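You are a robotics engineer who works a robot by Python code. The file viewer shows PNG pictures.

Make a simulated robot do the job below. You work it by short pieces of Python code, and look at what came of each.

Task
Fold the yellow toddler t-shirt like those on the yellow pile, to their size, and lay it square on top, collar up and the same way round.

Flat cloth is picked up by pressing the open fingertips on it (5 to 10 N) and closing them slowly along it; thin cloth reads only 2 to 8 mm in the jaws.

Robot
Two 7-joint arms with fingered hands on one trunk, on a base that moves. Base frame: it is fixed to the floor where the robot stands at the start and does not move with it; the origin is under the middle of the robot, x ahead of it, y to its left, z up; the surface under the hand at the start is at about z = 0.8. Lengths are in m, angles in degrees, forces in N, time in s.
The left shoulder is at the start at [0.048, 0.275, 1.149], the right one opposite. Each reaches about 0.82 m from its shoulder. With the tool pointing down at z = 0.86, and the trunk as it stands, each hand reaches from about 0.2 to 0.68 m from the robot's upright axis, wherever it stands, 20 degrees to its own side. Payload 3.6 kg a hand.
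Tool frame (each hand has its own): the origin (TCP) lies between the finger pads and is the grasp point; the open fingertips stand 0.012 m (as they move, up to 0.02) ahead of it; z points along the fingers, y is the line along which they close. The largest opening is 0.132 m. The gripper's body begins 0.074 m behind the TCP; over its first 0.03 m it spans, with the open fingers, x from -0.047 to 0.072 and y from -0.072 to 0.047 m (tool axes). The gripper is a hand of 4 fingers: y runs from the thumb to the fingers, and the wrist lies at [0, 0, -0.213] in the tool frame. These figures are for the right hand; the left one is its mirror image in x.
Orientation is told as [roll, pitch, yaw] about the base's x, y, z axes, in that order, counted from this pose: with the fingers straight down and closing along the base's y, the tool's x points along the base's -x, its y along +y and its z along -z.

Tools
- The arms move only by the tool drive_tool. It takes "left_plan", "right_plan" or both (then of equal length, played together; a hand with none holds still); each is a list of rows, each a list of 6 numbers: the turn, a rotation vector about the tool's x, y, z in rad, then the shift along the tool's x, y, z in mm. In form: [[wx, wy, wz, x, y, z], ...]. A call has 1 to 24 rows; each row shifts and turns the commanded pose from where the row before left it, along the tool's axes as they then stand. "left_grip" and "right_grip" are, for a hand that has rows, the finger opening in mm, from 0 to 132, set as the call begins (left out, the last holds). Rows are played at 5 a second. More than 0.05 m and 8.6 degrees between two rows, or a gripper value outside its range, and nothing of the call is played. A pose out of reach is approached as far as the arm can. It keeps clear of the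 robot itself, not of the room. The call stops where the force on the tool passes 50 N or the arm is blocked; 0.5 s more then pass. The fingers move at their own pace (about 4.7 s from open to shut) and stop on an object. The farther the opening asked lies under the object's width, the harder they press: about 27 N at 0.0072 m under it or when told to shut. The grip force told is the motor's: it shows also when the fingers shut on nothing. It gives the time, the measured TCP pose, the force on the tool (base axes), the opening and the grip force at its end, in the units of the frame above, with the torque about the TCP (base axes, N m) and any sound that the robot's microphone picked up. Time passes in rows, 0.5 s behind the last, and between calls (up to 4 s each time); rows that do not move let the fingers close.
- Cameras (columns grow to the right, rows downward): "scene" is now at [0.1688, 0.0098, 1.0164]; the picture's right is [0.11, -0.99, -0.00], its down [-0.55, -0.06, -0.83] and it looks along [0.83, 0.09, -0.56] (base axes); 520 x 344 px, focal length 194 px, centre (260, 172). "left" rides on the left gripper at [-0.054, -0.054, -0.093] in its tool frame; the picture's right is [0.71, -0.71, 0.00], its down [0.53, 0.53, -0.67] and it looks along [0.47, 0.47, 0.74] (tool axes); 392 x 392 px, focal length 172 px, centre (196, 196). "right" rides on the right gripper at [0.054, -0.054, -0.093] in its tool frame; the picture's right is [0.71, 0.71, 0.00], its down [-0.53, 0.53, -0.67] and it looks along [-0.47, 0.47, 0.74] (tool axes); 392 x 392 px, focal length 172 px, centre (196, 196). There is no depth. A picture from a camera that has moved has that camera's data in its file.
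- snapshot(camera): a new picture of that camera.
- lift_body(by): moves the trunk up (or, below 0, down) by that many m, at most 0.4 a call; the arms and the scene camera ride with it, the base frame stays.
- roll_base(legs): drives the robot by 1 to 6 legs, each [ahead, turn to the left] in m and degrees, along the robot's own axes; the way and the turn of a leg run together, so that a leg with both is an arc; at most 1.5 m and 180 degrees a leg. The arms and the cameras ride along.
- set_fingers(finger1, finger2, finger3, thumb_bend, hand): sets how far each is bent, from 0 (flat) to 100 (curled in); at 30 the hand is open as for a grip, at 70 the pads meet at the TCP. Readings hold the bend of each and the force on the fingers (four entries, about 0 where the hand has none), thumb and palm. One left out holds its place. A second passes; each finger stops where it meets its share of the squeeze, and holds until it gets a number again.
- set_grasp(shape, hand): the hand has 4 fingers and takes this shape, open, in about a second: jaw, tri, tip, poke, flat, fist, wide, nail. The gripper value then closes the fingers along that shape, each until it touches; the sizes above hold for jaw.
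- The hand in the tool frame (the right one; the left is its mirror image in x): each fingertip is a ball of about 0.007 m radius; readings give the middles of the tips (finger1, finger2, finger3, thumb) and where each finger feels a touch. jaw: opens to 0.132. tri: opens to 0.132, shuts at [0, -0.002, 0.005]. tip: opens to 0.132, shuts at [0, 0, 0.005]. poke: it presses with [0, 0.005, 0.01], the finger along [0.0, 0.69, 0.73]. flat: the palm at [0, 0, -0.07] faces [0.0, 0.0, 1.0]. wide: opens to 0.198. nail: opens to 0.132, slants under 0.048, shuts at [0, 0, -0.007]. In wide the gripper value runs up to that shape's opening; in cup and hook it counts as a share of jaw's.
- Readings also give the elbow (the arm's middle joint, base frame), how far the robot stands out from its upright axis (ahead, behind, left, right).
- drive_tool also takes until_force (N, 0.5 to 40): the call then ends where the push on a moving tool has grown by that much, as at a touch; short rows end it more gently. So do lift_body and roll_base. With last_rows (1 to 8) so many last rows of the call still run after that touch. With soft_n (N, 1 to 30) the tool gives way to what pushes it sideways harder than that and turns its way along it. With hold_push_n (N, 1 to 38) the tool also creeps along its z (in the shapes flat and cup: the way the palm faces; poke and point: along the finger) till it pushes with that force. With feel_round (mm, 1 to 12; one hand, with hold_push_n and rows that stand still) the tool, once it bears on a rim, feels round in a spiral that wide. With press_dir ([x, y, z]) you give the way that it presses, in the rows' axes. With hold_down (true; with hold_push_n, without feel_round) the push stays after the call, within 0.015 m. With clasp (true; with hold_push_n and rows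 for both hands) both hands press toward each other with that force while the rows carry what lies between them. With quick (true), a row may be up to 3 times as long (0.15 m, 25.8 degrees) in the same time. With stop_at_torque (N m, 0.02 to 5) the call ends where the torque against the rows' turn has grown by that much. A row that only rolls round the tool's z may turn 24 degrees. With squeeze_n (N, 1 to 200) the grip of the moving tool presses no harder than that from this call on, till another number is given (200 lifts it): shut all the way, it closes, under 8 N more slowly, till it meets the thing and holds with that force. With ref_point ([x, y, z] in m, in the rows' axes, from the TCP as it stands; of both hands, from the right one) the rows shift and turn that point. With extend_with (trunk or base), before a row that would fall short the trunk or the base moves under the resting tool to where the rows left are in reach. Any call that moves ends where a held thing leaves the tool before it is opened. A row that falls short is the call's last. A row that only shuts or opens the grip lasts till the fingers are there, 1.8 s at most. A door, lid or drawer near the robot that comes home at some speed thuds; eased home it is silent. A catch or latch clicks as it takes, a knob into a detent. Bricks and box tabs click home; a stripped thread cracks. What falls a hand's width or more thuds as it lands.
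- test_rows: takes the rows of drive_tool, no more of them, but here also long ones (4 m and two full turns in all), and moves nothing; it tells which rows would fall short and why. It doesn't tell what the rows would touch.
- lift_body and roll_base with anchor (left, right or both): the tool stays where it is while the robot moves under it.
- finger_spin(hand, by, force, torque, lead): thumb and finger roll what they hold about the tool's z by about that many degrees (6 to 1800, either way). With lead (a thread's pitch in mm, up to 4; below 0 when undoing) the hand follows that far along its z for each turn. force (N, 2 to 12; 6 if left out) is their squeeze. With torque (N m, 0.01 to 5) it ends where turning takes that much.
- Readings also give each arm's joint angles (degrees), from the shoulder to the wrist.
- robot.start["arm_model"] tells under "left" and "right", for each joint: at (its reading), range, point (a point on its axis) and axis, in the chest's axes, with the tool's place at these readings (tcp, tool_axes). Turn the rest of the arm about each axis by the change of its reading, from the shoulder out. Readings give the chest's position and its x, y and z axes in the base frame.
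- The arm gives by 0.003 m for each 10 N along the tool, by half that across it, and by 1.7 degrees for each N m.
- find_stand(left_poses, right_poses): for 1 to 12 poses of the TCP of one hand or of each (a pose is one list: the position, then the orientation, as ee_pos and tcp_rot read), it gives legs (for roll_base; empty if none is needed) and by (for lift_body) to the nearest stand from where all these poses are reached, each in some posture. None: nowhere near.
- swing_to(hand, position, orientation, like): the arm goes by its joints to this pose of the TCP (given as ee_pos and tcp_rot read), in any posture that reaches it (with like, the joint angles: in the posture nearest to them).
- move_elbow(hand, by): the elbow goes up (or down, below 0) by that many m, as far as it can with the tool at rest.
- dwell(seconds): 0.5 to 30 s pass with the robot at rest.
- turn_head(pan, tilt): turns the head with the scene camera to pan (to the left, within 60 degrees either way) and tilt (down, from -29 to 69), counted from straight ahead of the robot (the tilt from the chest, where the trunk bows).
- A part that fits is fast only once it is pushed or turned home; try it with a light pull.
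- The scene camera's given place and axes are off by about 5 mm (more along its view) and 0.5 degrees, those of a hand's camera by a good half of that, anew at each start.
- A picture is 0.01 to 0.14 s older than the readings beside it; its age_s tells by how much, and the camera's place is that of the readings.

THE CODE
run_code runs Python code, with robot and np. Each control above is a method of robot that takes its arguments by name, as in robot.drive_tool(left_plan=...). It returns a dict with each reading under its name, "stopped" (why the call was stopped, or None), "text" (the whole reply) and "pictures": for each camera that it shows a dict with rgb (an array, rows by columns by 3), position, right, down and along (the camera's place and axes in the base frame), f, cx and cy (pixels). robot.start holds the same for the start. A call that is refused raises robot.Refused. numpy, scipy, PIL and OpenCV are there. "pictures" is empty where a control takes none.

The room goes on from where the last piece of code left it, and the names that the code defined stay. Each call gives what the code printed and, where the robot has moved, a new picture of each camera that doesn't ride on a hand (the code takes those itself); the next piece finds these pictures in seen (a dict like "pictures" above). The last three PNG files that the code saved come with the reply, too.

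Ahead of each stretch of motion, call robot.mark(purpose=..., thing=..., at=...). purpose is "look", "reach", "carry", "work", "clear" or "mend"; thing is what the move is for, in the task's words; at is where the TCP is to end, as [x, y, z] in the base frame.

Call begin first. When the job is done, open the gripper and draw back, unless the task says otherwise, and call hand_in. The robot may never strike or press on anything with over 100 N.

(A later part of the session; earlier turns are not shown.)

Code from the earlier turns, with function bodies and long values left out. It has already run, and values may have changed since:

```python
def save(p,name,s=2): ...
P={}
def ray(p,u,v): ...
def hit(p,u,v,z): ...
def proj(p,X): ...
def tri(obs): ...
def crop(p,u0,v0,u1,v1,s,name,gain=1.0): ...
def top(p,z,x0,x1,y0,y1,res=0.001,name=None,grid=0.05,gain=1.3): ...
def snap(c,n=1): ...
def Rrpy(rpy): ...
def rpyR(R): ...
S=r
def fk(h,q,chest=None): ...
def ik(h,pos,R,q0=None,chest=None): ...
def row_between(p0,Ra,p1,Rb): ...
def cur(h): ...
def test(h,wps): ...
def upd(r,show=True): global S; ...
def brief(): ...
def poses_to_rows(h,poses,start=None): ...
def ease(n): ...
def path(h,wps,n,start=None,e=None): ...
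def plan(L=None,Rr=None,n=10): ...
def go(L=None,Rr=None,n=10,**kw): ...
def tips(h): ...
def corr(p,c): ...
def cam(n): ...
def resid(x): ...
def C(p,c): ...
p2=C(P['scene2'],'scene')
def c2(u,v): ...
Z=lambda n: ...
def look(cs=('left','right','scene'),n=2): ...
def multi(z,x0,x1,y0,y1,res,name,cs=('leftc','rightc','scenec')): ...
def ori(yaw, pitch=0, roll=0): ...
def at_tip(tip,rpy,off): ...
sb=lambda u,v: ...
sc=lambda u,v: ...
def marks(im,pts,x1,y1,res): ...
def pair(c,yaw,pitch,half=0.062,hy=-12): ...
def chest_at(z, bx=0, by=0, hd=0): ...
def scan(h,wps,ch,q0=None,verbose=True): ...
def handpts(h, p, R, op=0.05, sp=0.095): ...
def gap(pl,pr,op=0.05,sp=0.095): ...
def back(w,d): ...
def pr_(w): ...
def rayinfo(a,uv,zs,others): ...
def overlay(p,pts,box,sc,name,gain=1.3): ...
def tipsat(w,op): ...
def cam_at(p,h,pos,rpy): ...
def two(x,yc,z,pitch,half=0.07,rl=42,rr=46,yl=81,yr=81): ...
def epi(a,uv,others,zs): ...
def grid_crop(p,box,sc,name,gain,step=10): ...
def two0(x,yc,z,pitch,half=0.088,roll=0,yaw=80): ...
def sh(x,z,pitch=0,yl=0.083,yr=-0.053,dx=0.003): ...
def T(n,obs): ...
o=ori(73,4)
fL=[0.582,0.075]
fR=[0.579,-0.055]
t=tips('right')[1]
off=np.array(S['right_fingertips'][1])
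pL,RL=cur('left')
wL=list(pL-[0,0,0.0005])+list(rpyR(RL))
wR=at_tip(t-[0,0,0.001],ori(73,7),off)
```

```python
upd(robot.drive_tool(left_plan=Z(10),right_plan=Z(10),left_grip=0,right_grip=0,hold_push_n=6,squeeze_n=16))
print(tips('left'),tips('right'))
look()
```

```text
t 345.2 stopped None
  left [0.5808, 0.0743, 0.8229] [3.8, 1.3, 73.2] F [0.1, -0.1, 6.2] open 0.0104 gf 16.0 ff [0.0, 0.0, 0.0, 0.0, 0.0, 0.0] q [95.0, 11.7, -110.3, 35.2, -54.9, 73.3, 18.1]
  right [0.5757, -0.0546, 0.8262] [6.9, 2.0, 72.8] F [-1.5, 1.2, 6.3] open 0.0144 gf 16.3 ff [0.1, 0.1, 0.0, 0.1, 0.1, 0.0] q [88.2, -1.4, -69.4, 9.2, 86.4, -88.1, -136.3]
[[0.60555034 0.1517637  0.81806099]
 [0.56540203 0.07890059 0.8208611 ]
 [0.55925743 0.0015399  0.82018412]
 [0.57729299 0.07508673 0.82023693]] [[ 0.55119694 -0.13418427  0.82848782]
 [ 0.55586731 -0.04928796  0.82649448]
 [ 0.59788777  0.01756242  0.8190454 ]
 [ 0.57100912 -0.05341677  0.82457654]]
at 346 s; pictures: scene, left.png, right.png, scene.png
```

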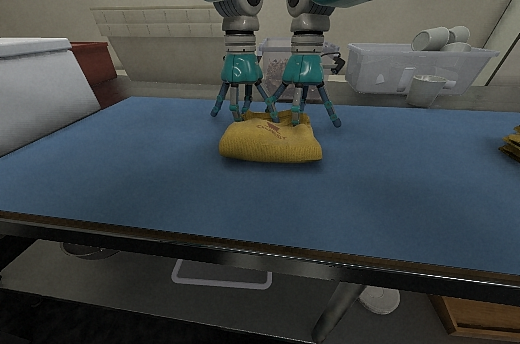

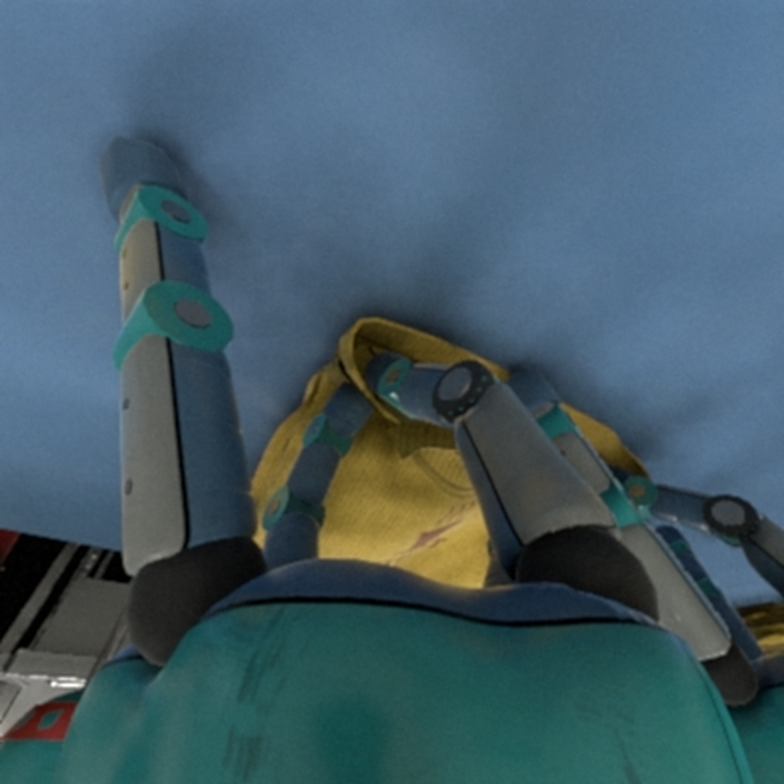

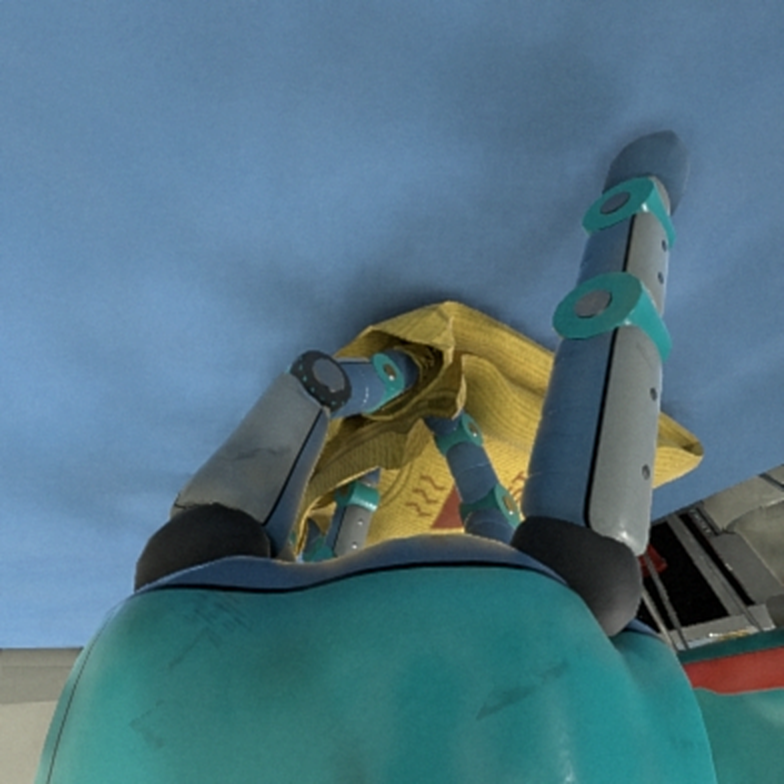

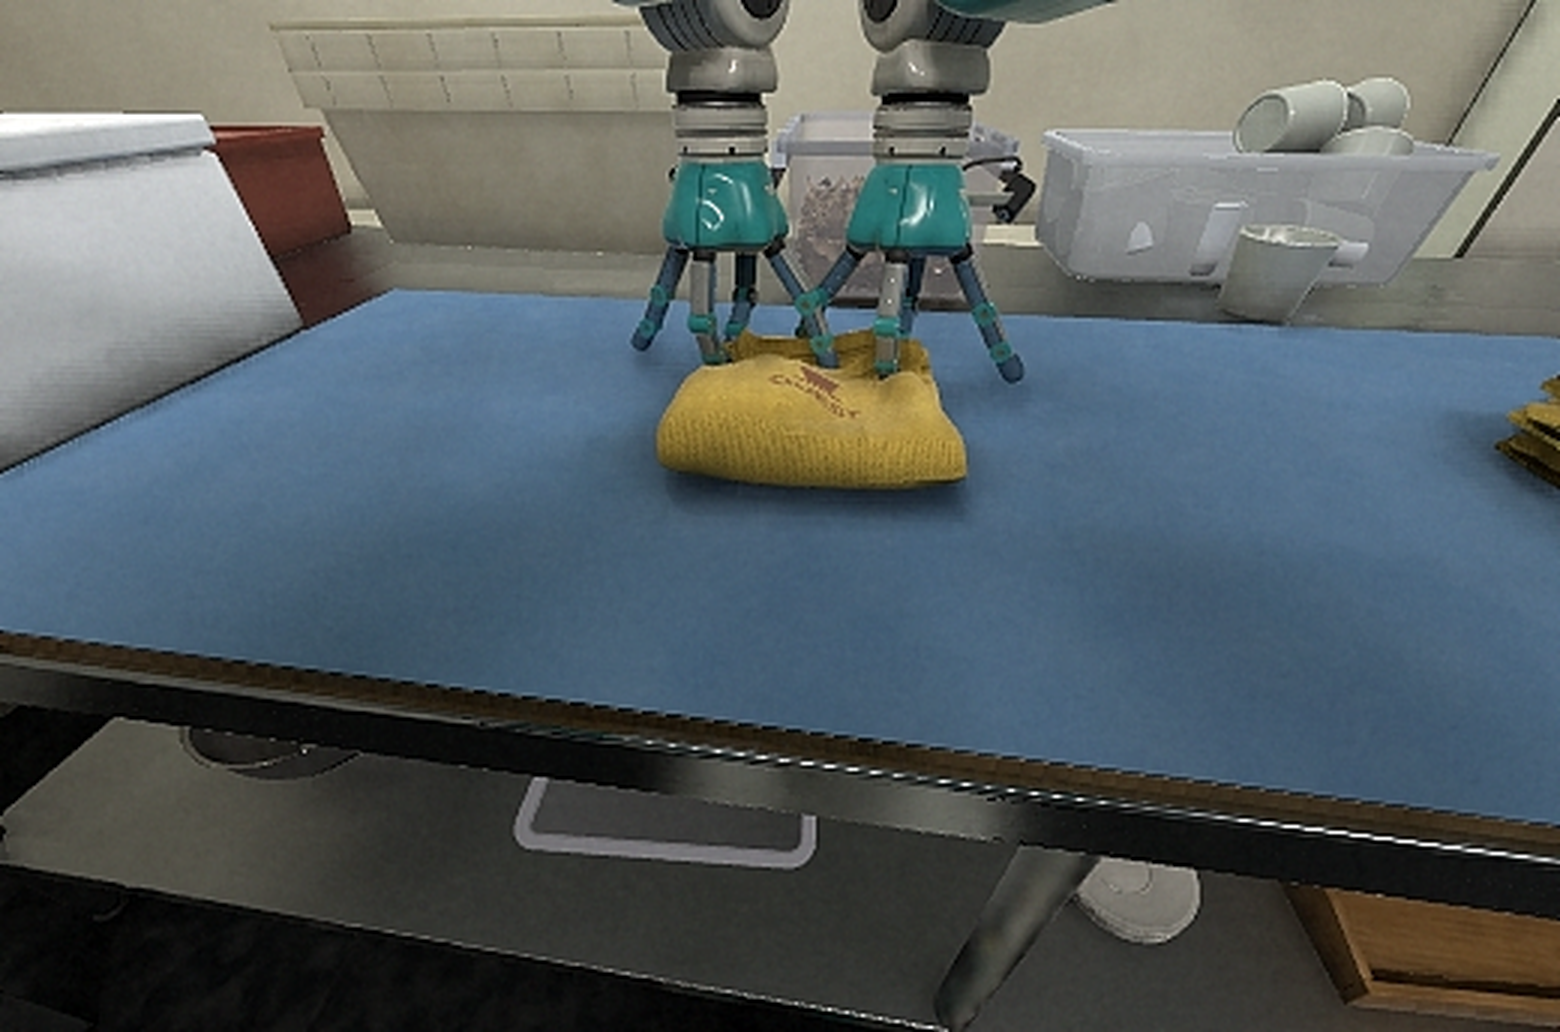

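```python
look(('left','right'),4)
crop(P['leftc'],140,140,340,260,7,'c1.png',1.6)
crop(P['rightc'],130,130,290,270,7,'c2.png',1.6)
```

```text
at 347 s; pictures: right.png, c1.png, c2.png
```

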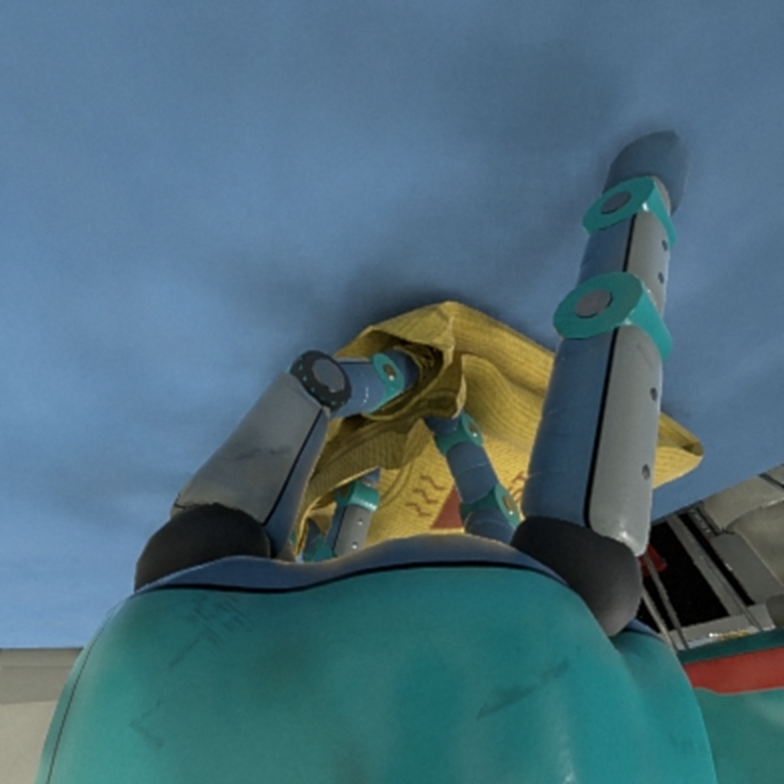

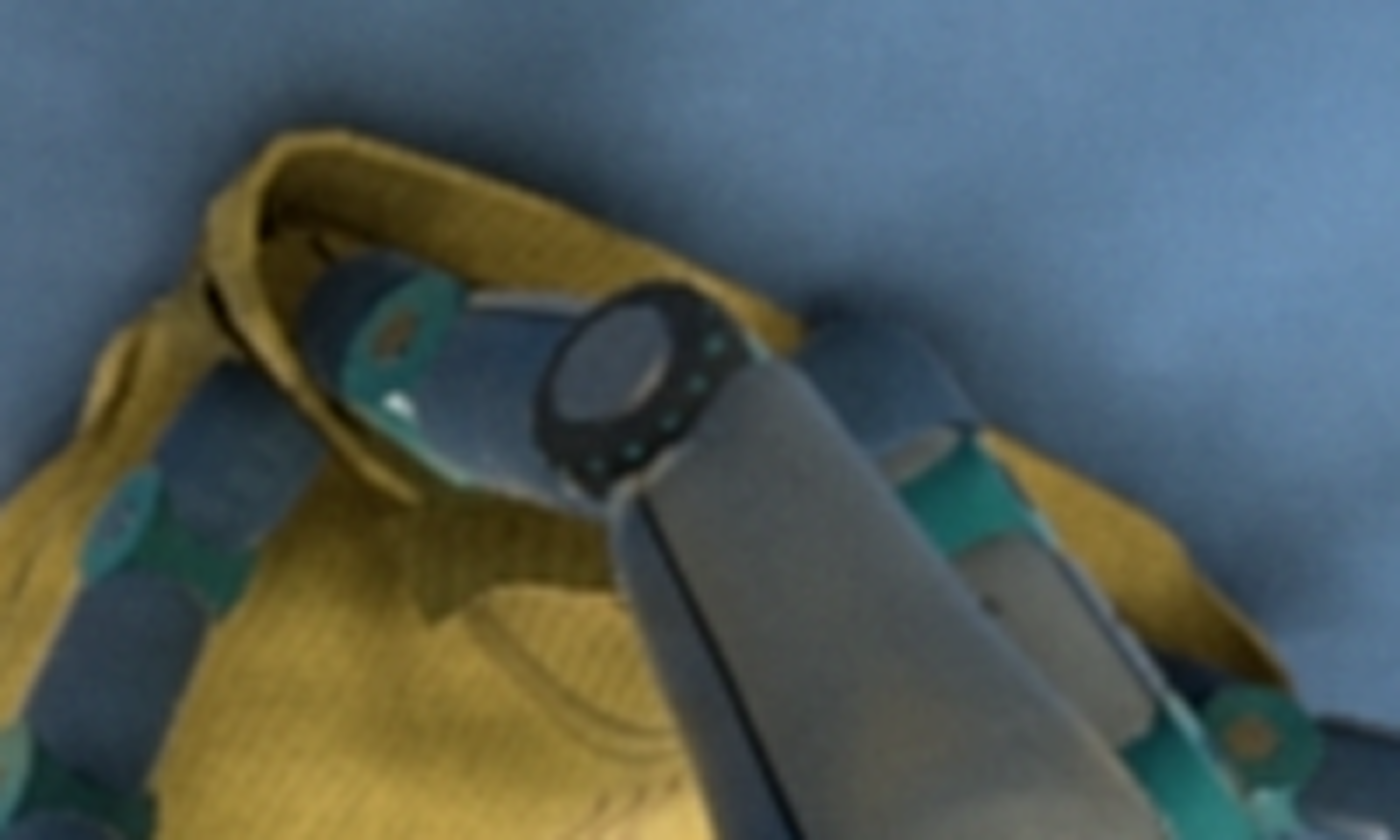

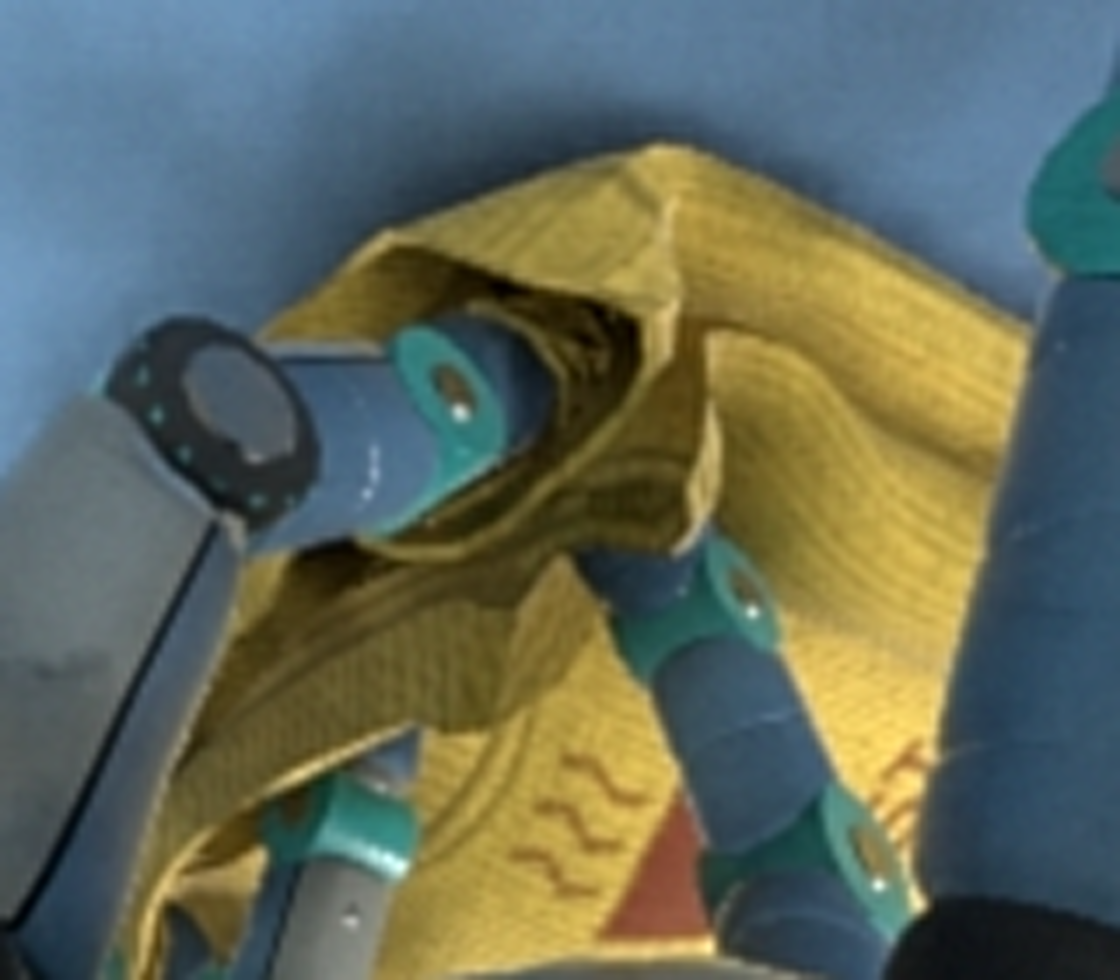

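```python
def hold(x,z,pitch=4,yc=0.0097,half=0.0655,dx=0.0035,yaw=73):
    return [x+dx,yc+half,z]+ori(yaw,pitch),[x-dx+0.002,yc-half,z+0.002]+ori(yaw,pitch+2)
robot.mark(purpose='carry',thing='folded yellow t-shirt',at=[0.49,-0.42,0.885])
W=[hold(0.572,0.85,3),hold(0.555,0.89,5),hold(0.525,0.93,7)]
print(robot.test_rows(**plan([w[0] for w in W],[w[1] for w in W],12))['text'][:100])
go([w[0] for w in W],[w[1] for w in W],n=12)
look()
```

```text
every row is in reach
left fingertips at the last pose, as now bent (base frame): [[0.552, 0.152, 0.
t 350.0 stopped None
  left [0.5283, 0.0754, 0.9273] [6.5, 1.9, 72.9] F [-0.1, -0.5, -0.5] open 0.01 gf 16.0 ff [0.0, 0.1, 0.1, 0.0, 0.1, 0.1] q [108.6, 26.1, -107.9, 63.3, -52.4, 75.4, 30.3]
  right [0.5249, -0.0575, 0.928] [8.2, 2.7, 73.1] F [0.1, 0.3, -0.4] open 0.0132 gf 16.1 ff [0.0, 0.1, 0.0, 0.1, 0.0, 0.0] q [89.0, 21.5, -67.1, 58.7, 92.2, -98.8, -108.2]
at 350 s; pictures: scene, left.png, right.png, scene.png
```

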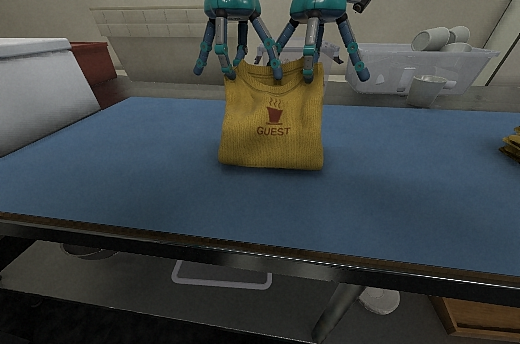

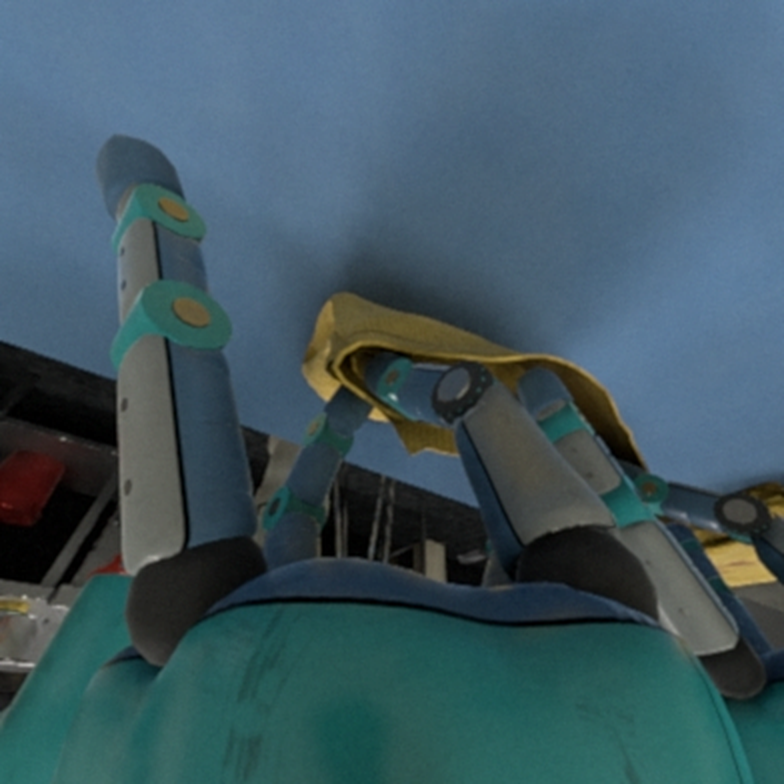

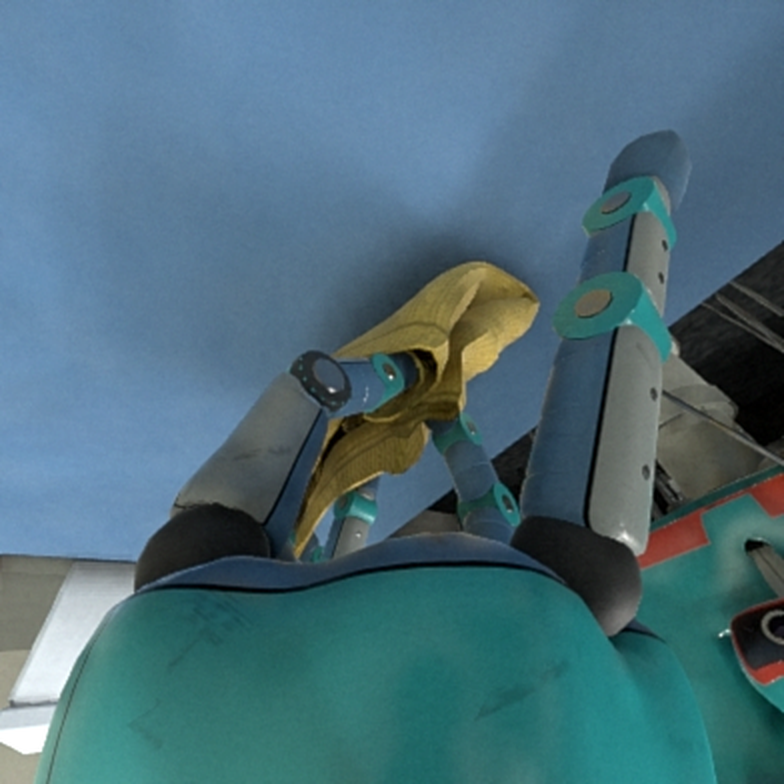

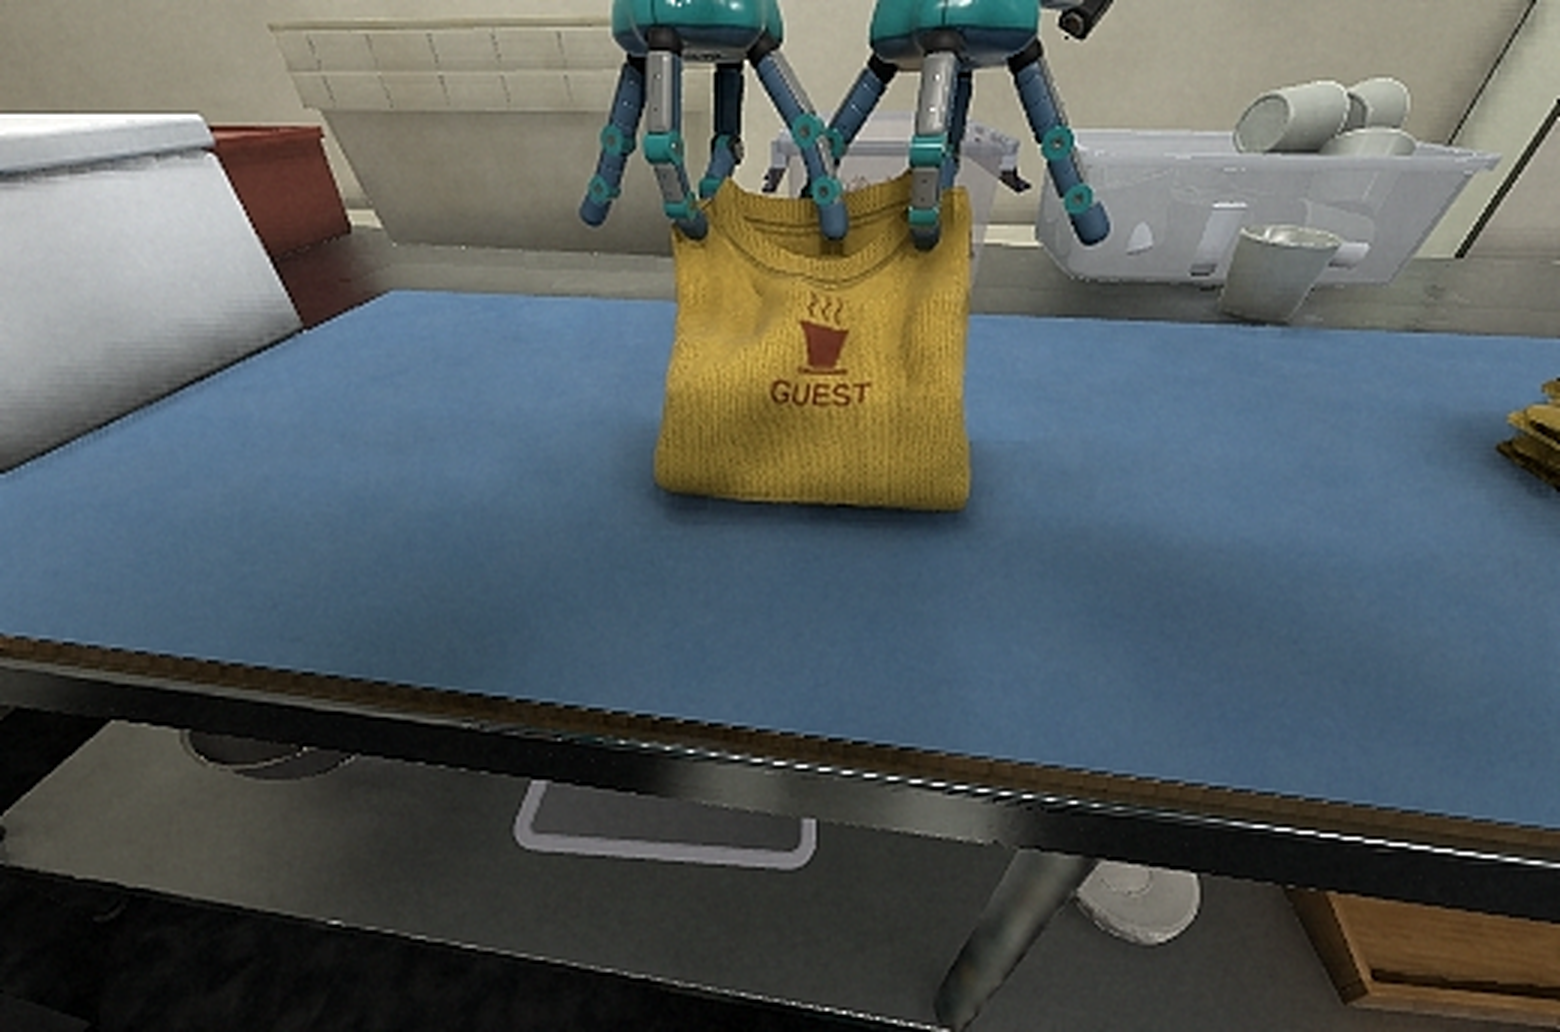

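```python
W=[hold(0.485,0.985,4),hold(0.46,1.03,1),hold(0.45,1.065,0)]
print(robot.test_rows(**plan([w[0] for w in W],[w[1] for w in W],12))['text'][:100])
go([w[0] for w in W],[w[1] for w in W],n=12)
look()
```

```text
every row is in reach
left fingertips at the last pose, as now bent (base frame): [[0.477, 0.152, 1.
t 353.0 stopped None
  left [0.4538, 0.0747, 1.0653] [0.4, 0.0, 73.2] F [-0.3, -0.4, -0.7] open 0.01 gf 15.3 ff [0.1, 0.0, 0.0, 0.0, 0.1, 0.0] q [127.4, 39.9, -105.0, 87.7, -49.5, 76.6, 44.0]
  right [0.4487, -0.0558, 1.0675] [2.0, 0.4, 73.0] F [0.1, 0.3, -0.3] open 0.0132 gf 15.8 ff [0.0, 0.0, 0.0, 0.0, 0.0, 0.0] q [103.0, 35.0, -66.8, 84.7, 106.2, -101.0, -89.1]
at 354 s; pictures: scene, left.png, right.png, scene.png
```

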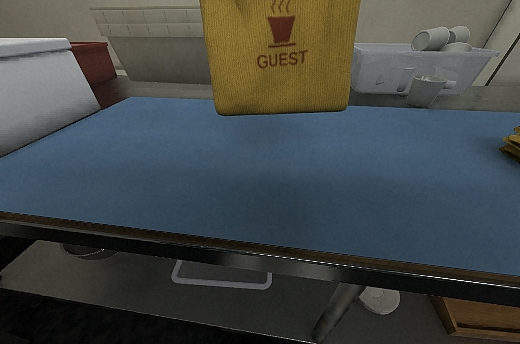

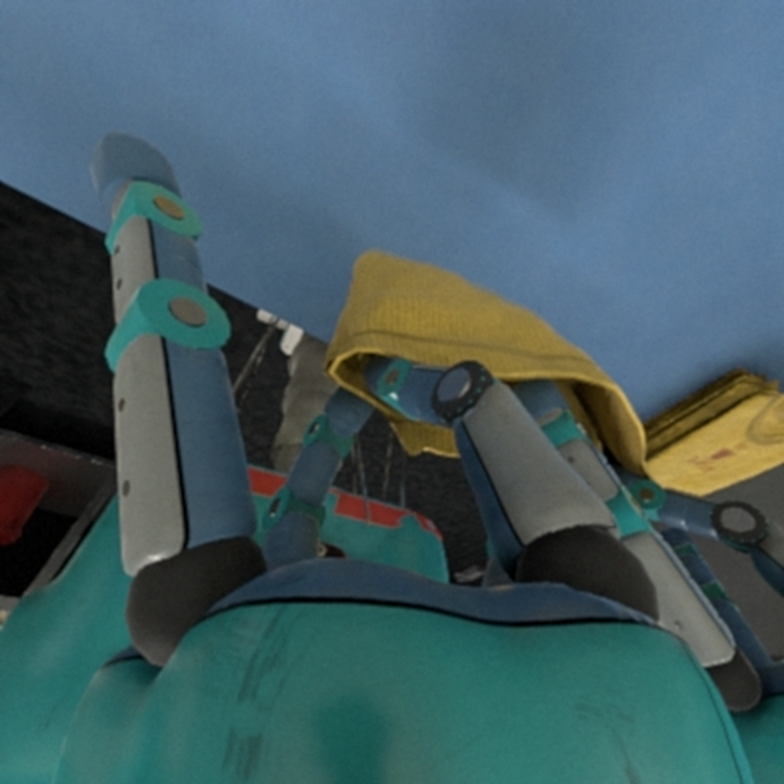

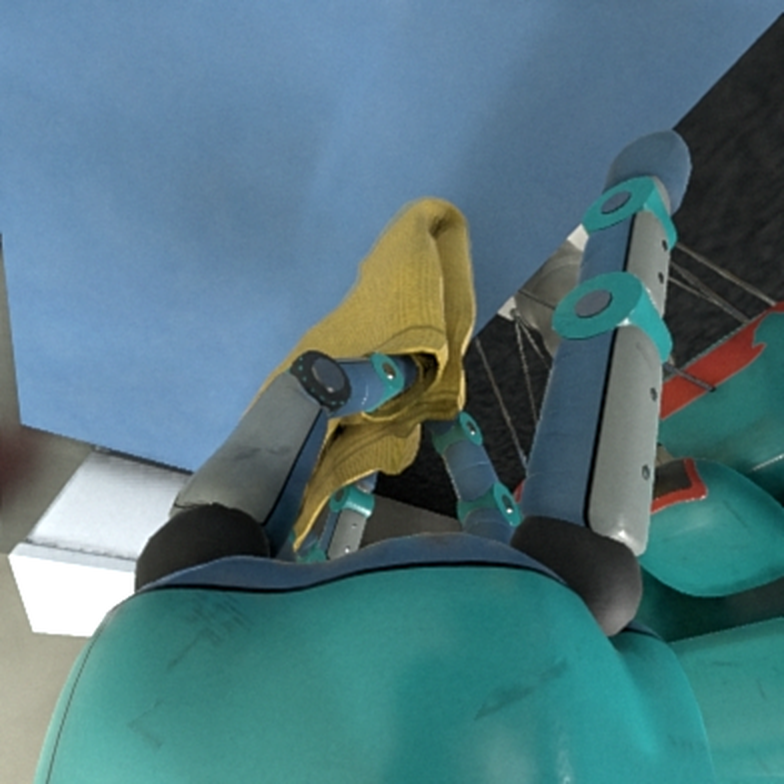

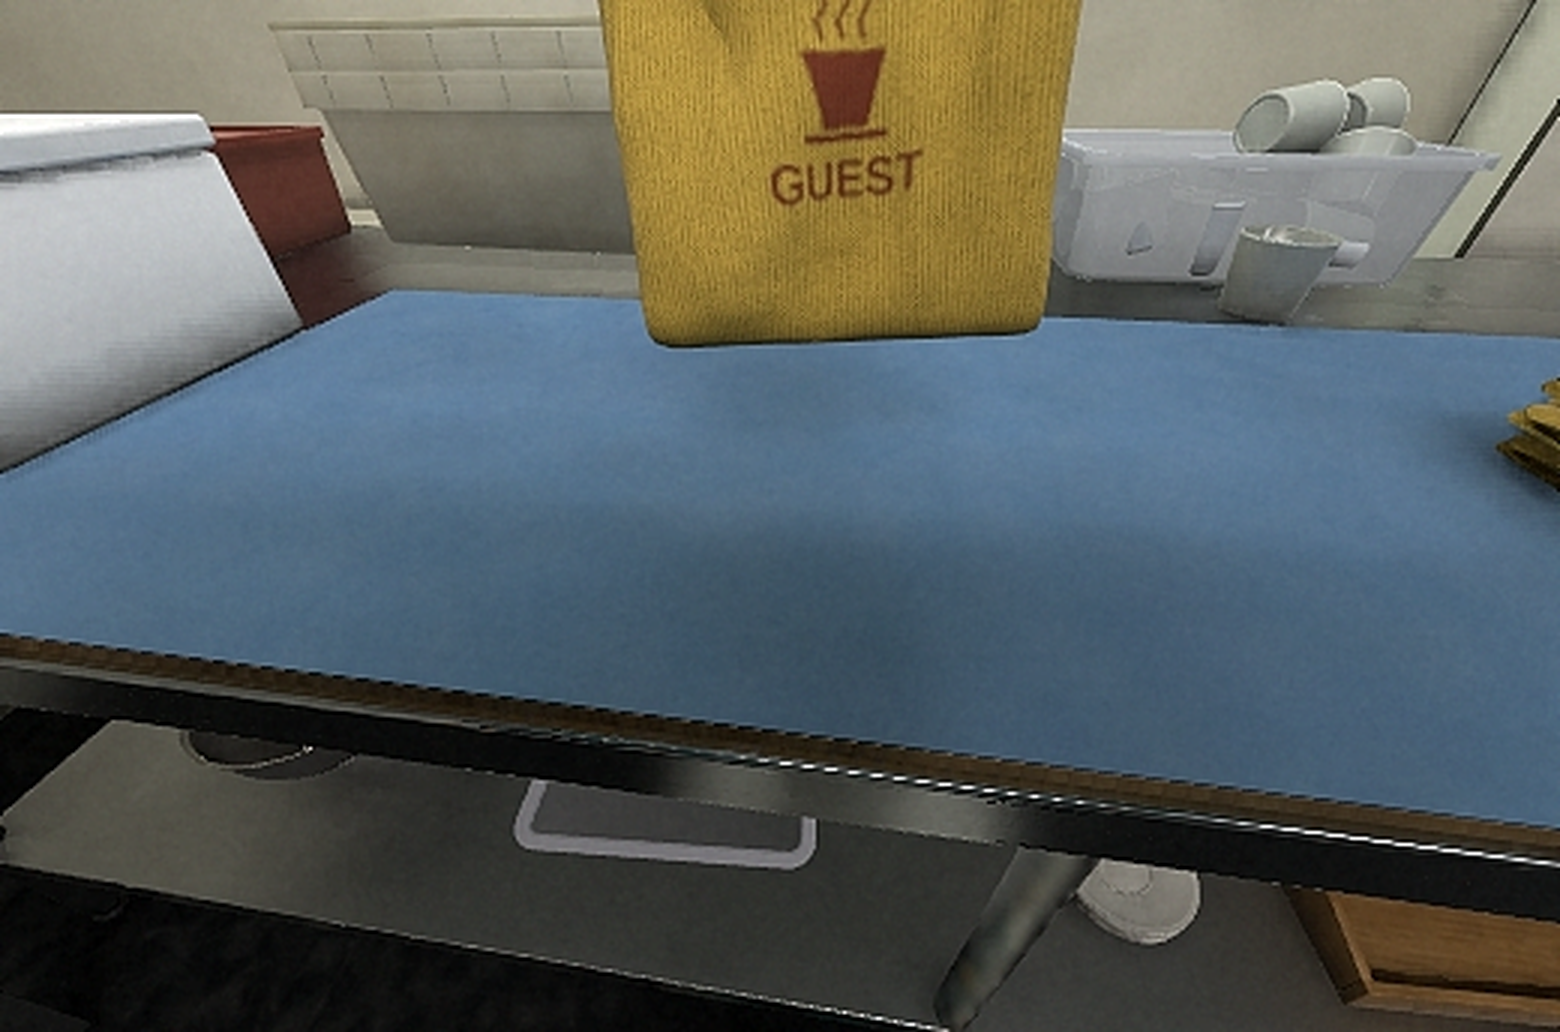

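```python
L_,R_,C_=P['leftc'],P['rightc'],P['scenec']
T('botL',[(L_,372/2,254/2),(C_,655/3,340/3)])
T('botR',[(R_,440/2,202/2),(C_,1038/3,325/3)])
crop(L_,0,80,130,330,4,'c1.png',3.0)
crop(L_,100,130,270,310,5,'c2.png',2.6)
crop(R_,220,0,392,270,4,'c3.png',2.6)
for u,v in ((0,200),(20,208),(50,225),(0,215),(235,288)): print(u,v,np.round(hit(L_,u,v,0),2))
for u,v in ((132,158),(146,170),(155,175)): print(u,v,np.round(hit(L_,u,v,0.0),2),np.round(hit(L_,u,v,0.25),2))
```

```text
botL [0.426 0.082 0.898] [array([-3.1, -0.6]), array([ 3.2, -0.3])]
botR [ 0.421 -0.089  0.911] [array([ 0.9, -0.8]), array([-1.1, -0.2])]
0 200 [-1.32  1.19  0.  ]
20 208 [-1.36  1.04  0.  ]
50 225 [-1.52  0.79  0.  ]
0 215 [-1.58  1.24  0.  ]
235 288 [-1.98 -2.01  0.  ]
132 158 [-0.29  0.23  0.  ] [-0.12  0.2   0.25]
146 170 [-0.35  0.1   0.  ] [-0.16  0.1   0.25]
155 175 [-0.36  0.02  0.  ] [-0.17  0.04  0.25]
at 354 s; pictures: c1.png, c2.png, c3.png
```

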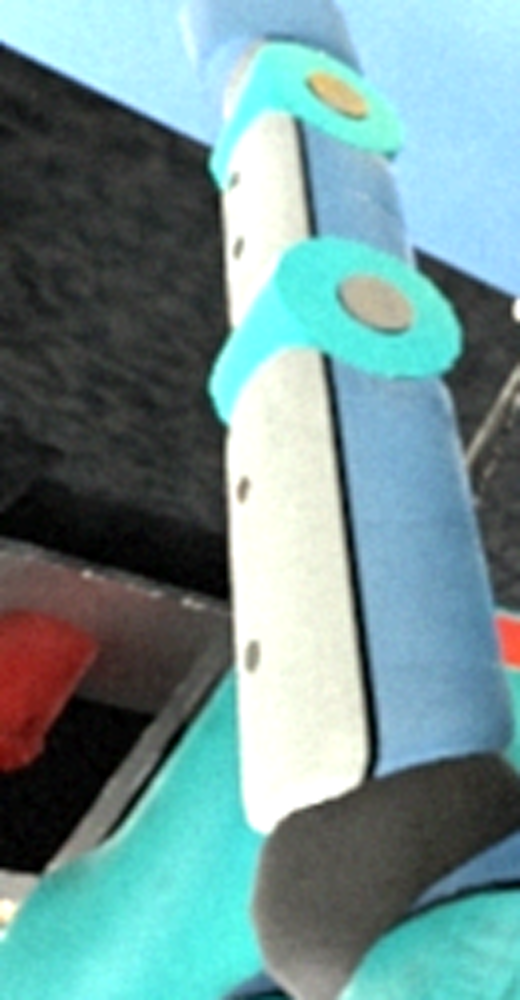

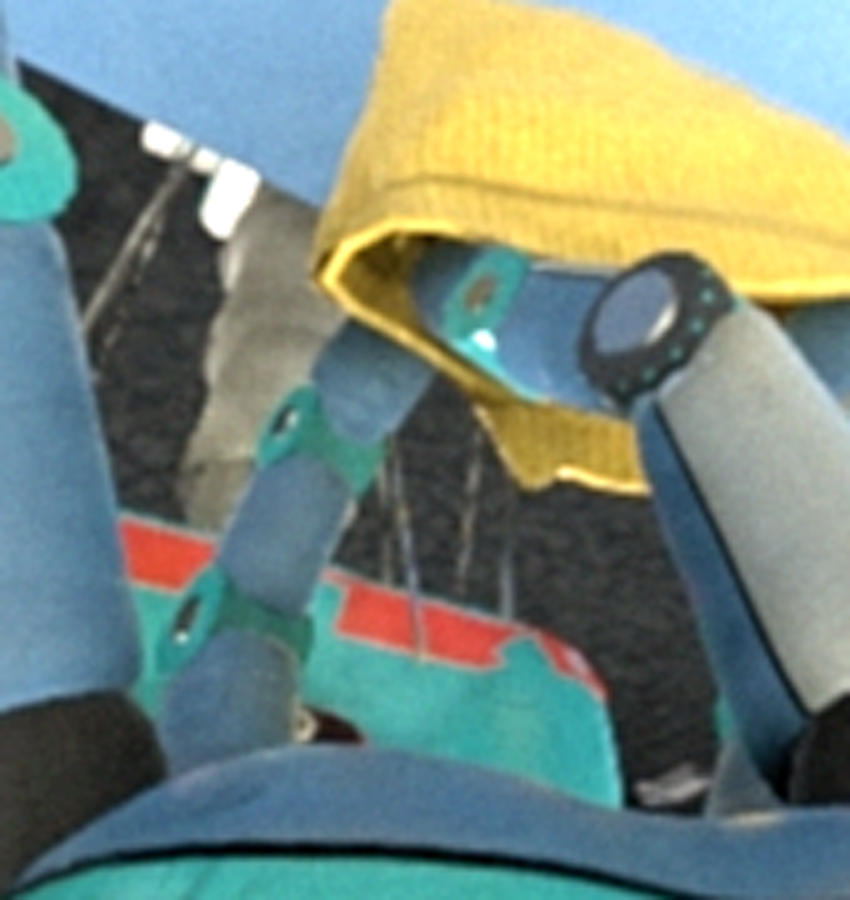

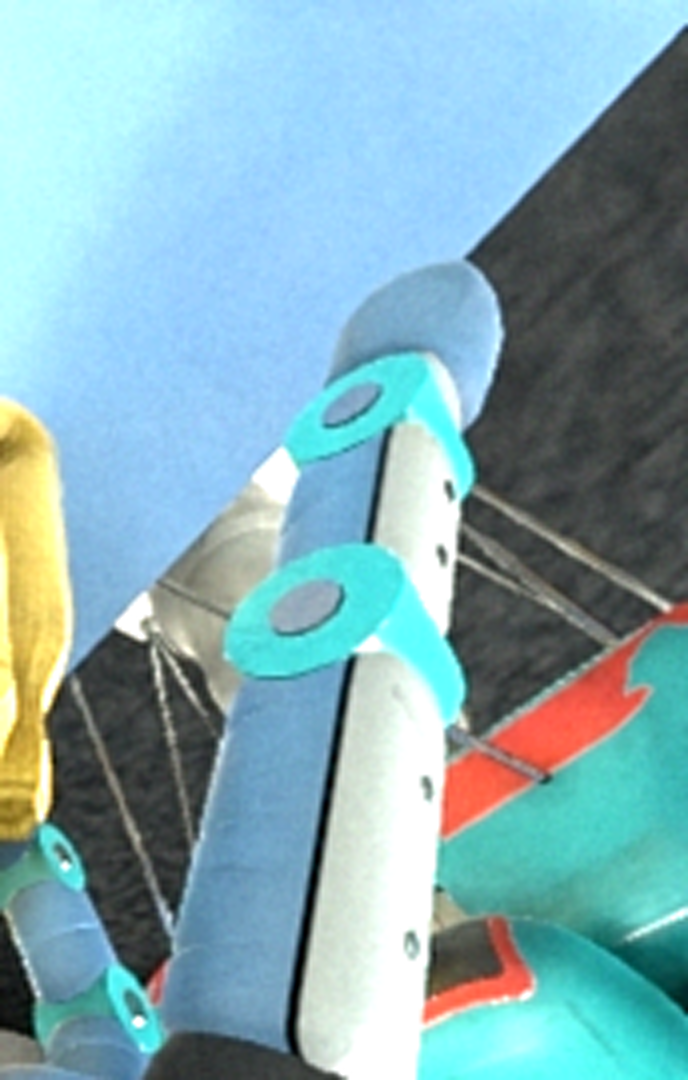

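```python
print(hit(p2,1390/3,535/3,0),hit(p2,1190/3,460/3,0),hit(p2,1165/3,630/3,0))
# shelf edge / table edge
print([np.round(hit(p2,u/3,v/3,0.2),3) for u,v in ((720,1028),(950,805),(1205,560))])
print([np.round(hit(p2,u/3,v/3,0.79),3) for u,v in ((300,1020),(800,715),(1220,420),(1420,278))])
```

```text
[-0.05567007 -2.18697842  0.        ] [ 0.47008284 -2.21722792  0.        ] [ 0.23120227 -1.33993096  0.        ]
[array([ 0.314, -0.121,  0.2  ]), array([ 0.29 , -0.511,  0.2  ]), array([ 0.233, -1.364,  0.2  ])]
[array([0.275, 0.022, 0.79 ]), array([ 0.25 , -0.165,  0.79 ]), array([ 0.219, -0.63 ,  0.79 ]), array([ 0.173, -1.357,  0.79 ])]
at 354 s; pictures: none, as the robot has not moved
```

```python
robot.mark(purpose='carry',thing='folded yellow t-shirt',at=[0.41,-0.42,1.065])
r=robot.roll_base(legs=[[0,-95],[0.465,0],[0,91.5]])
upd(r); print(S['robot x, y, heading'])
look()
```

```text
t 359.7 stopped stopped in leg 1: the robot was blocked (no touch is felt but through what it carries); the commanded pose is now the measured one
  left [0.4524, -0.0837, 1.0652] [0.4, 0.0, 50.9] F [-0.6, -0.8, -0.7] open 0.01 gf 16.0 ff [0.1, 0.0, 0.1, 0.0, 0.1, 0.0] q [127.3, 39.7, -105.0, 87.4, -49.5, 76.6, 44.0]
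  right [0.3973, -0.2017, 1.0671] [2.1, 0.4, 50.7] F [0.0, 0.0, -0.2] open 0.0128 gf 15.6 ff [0.0, 0.2, 0.0, 0.0, 0.0, 0.0] q [102.8, 35.2, -66.7, 85.0, 106.1, -101.0, -89.1]
[0.0057, 0.018, -22.3]
at 360 s; pictures: scene, left.png, right.png, scene.png
```

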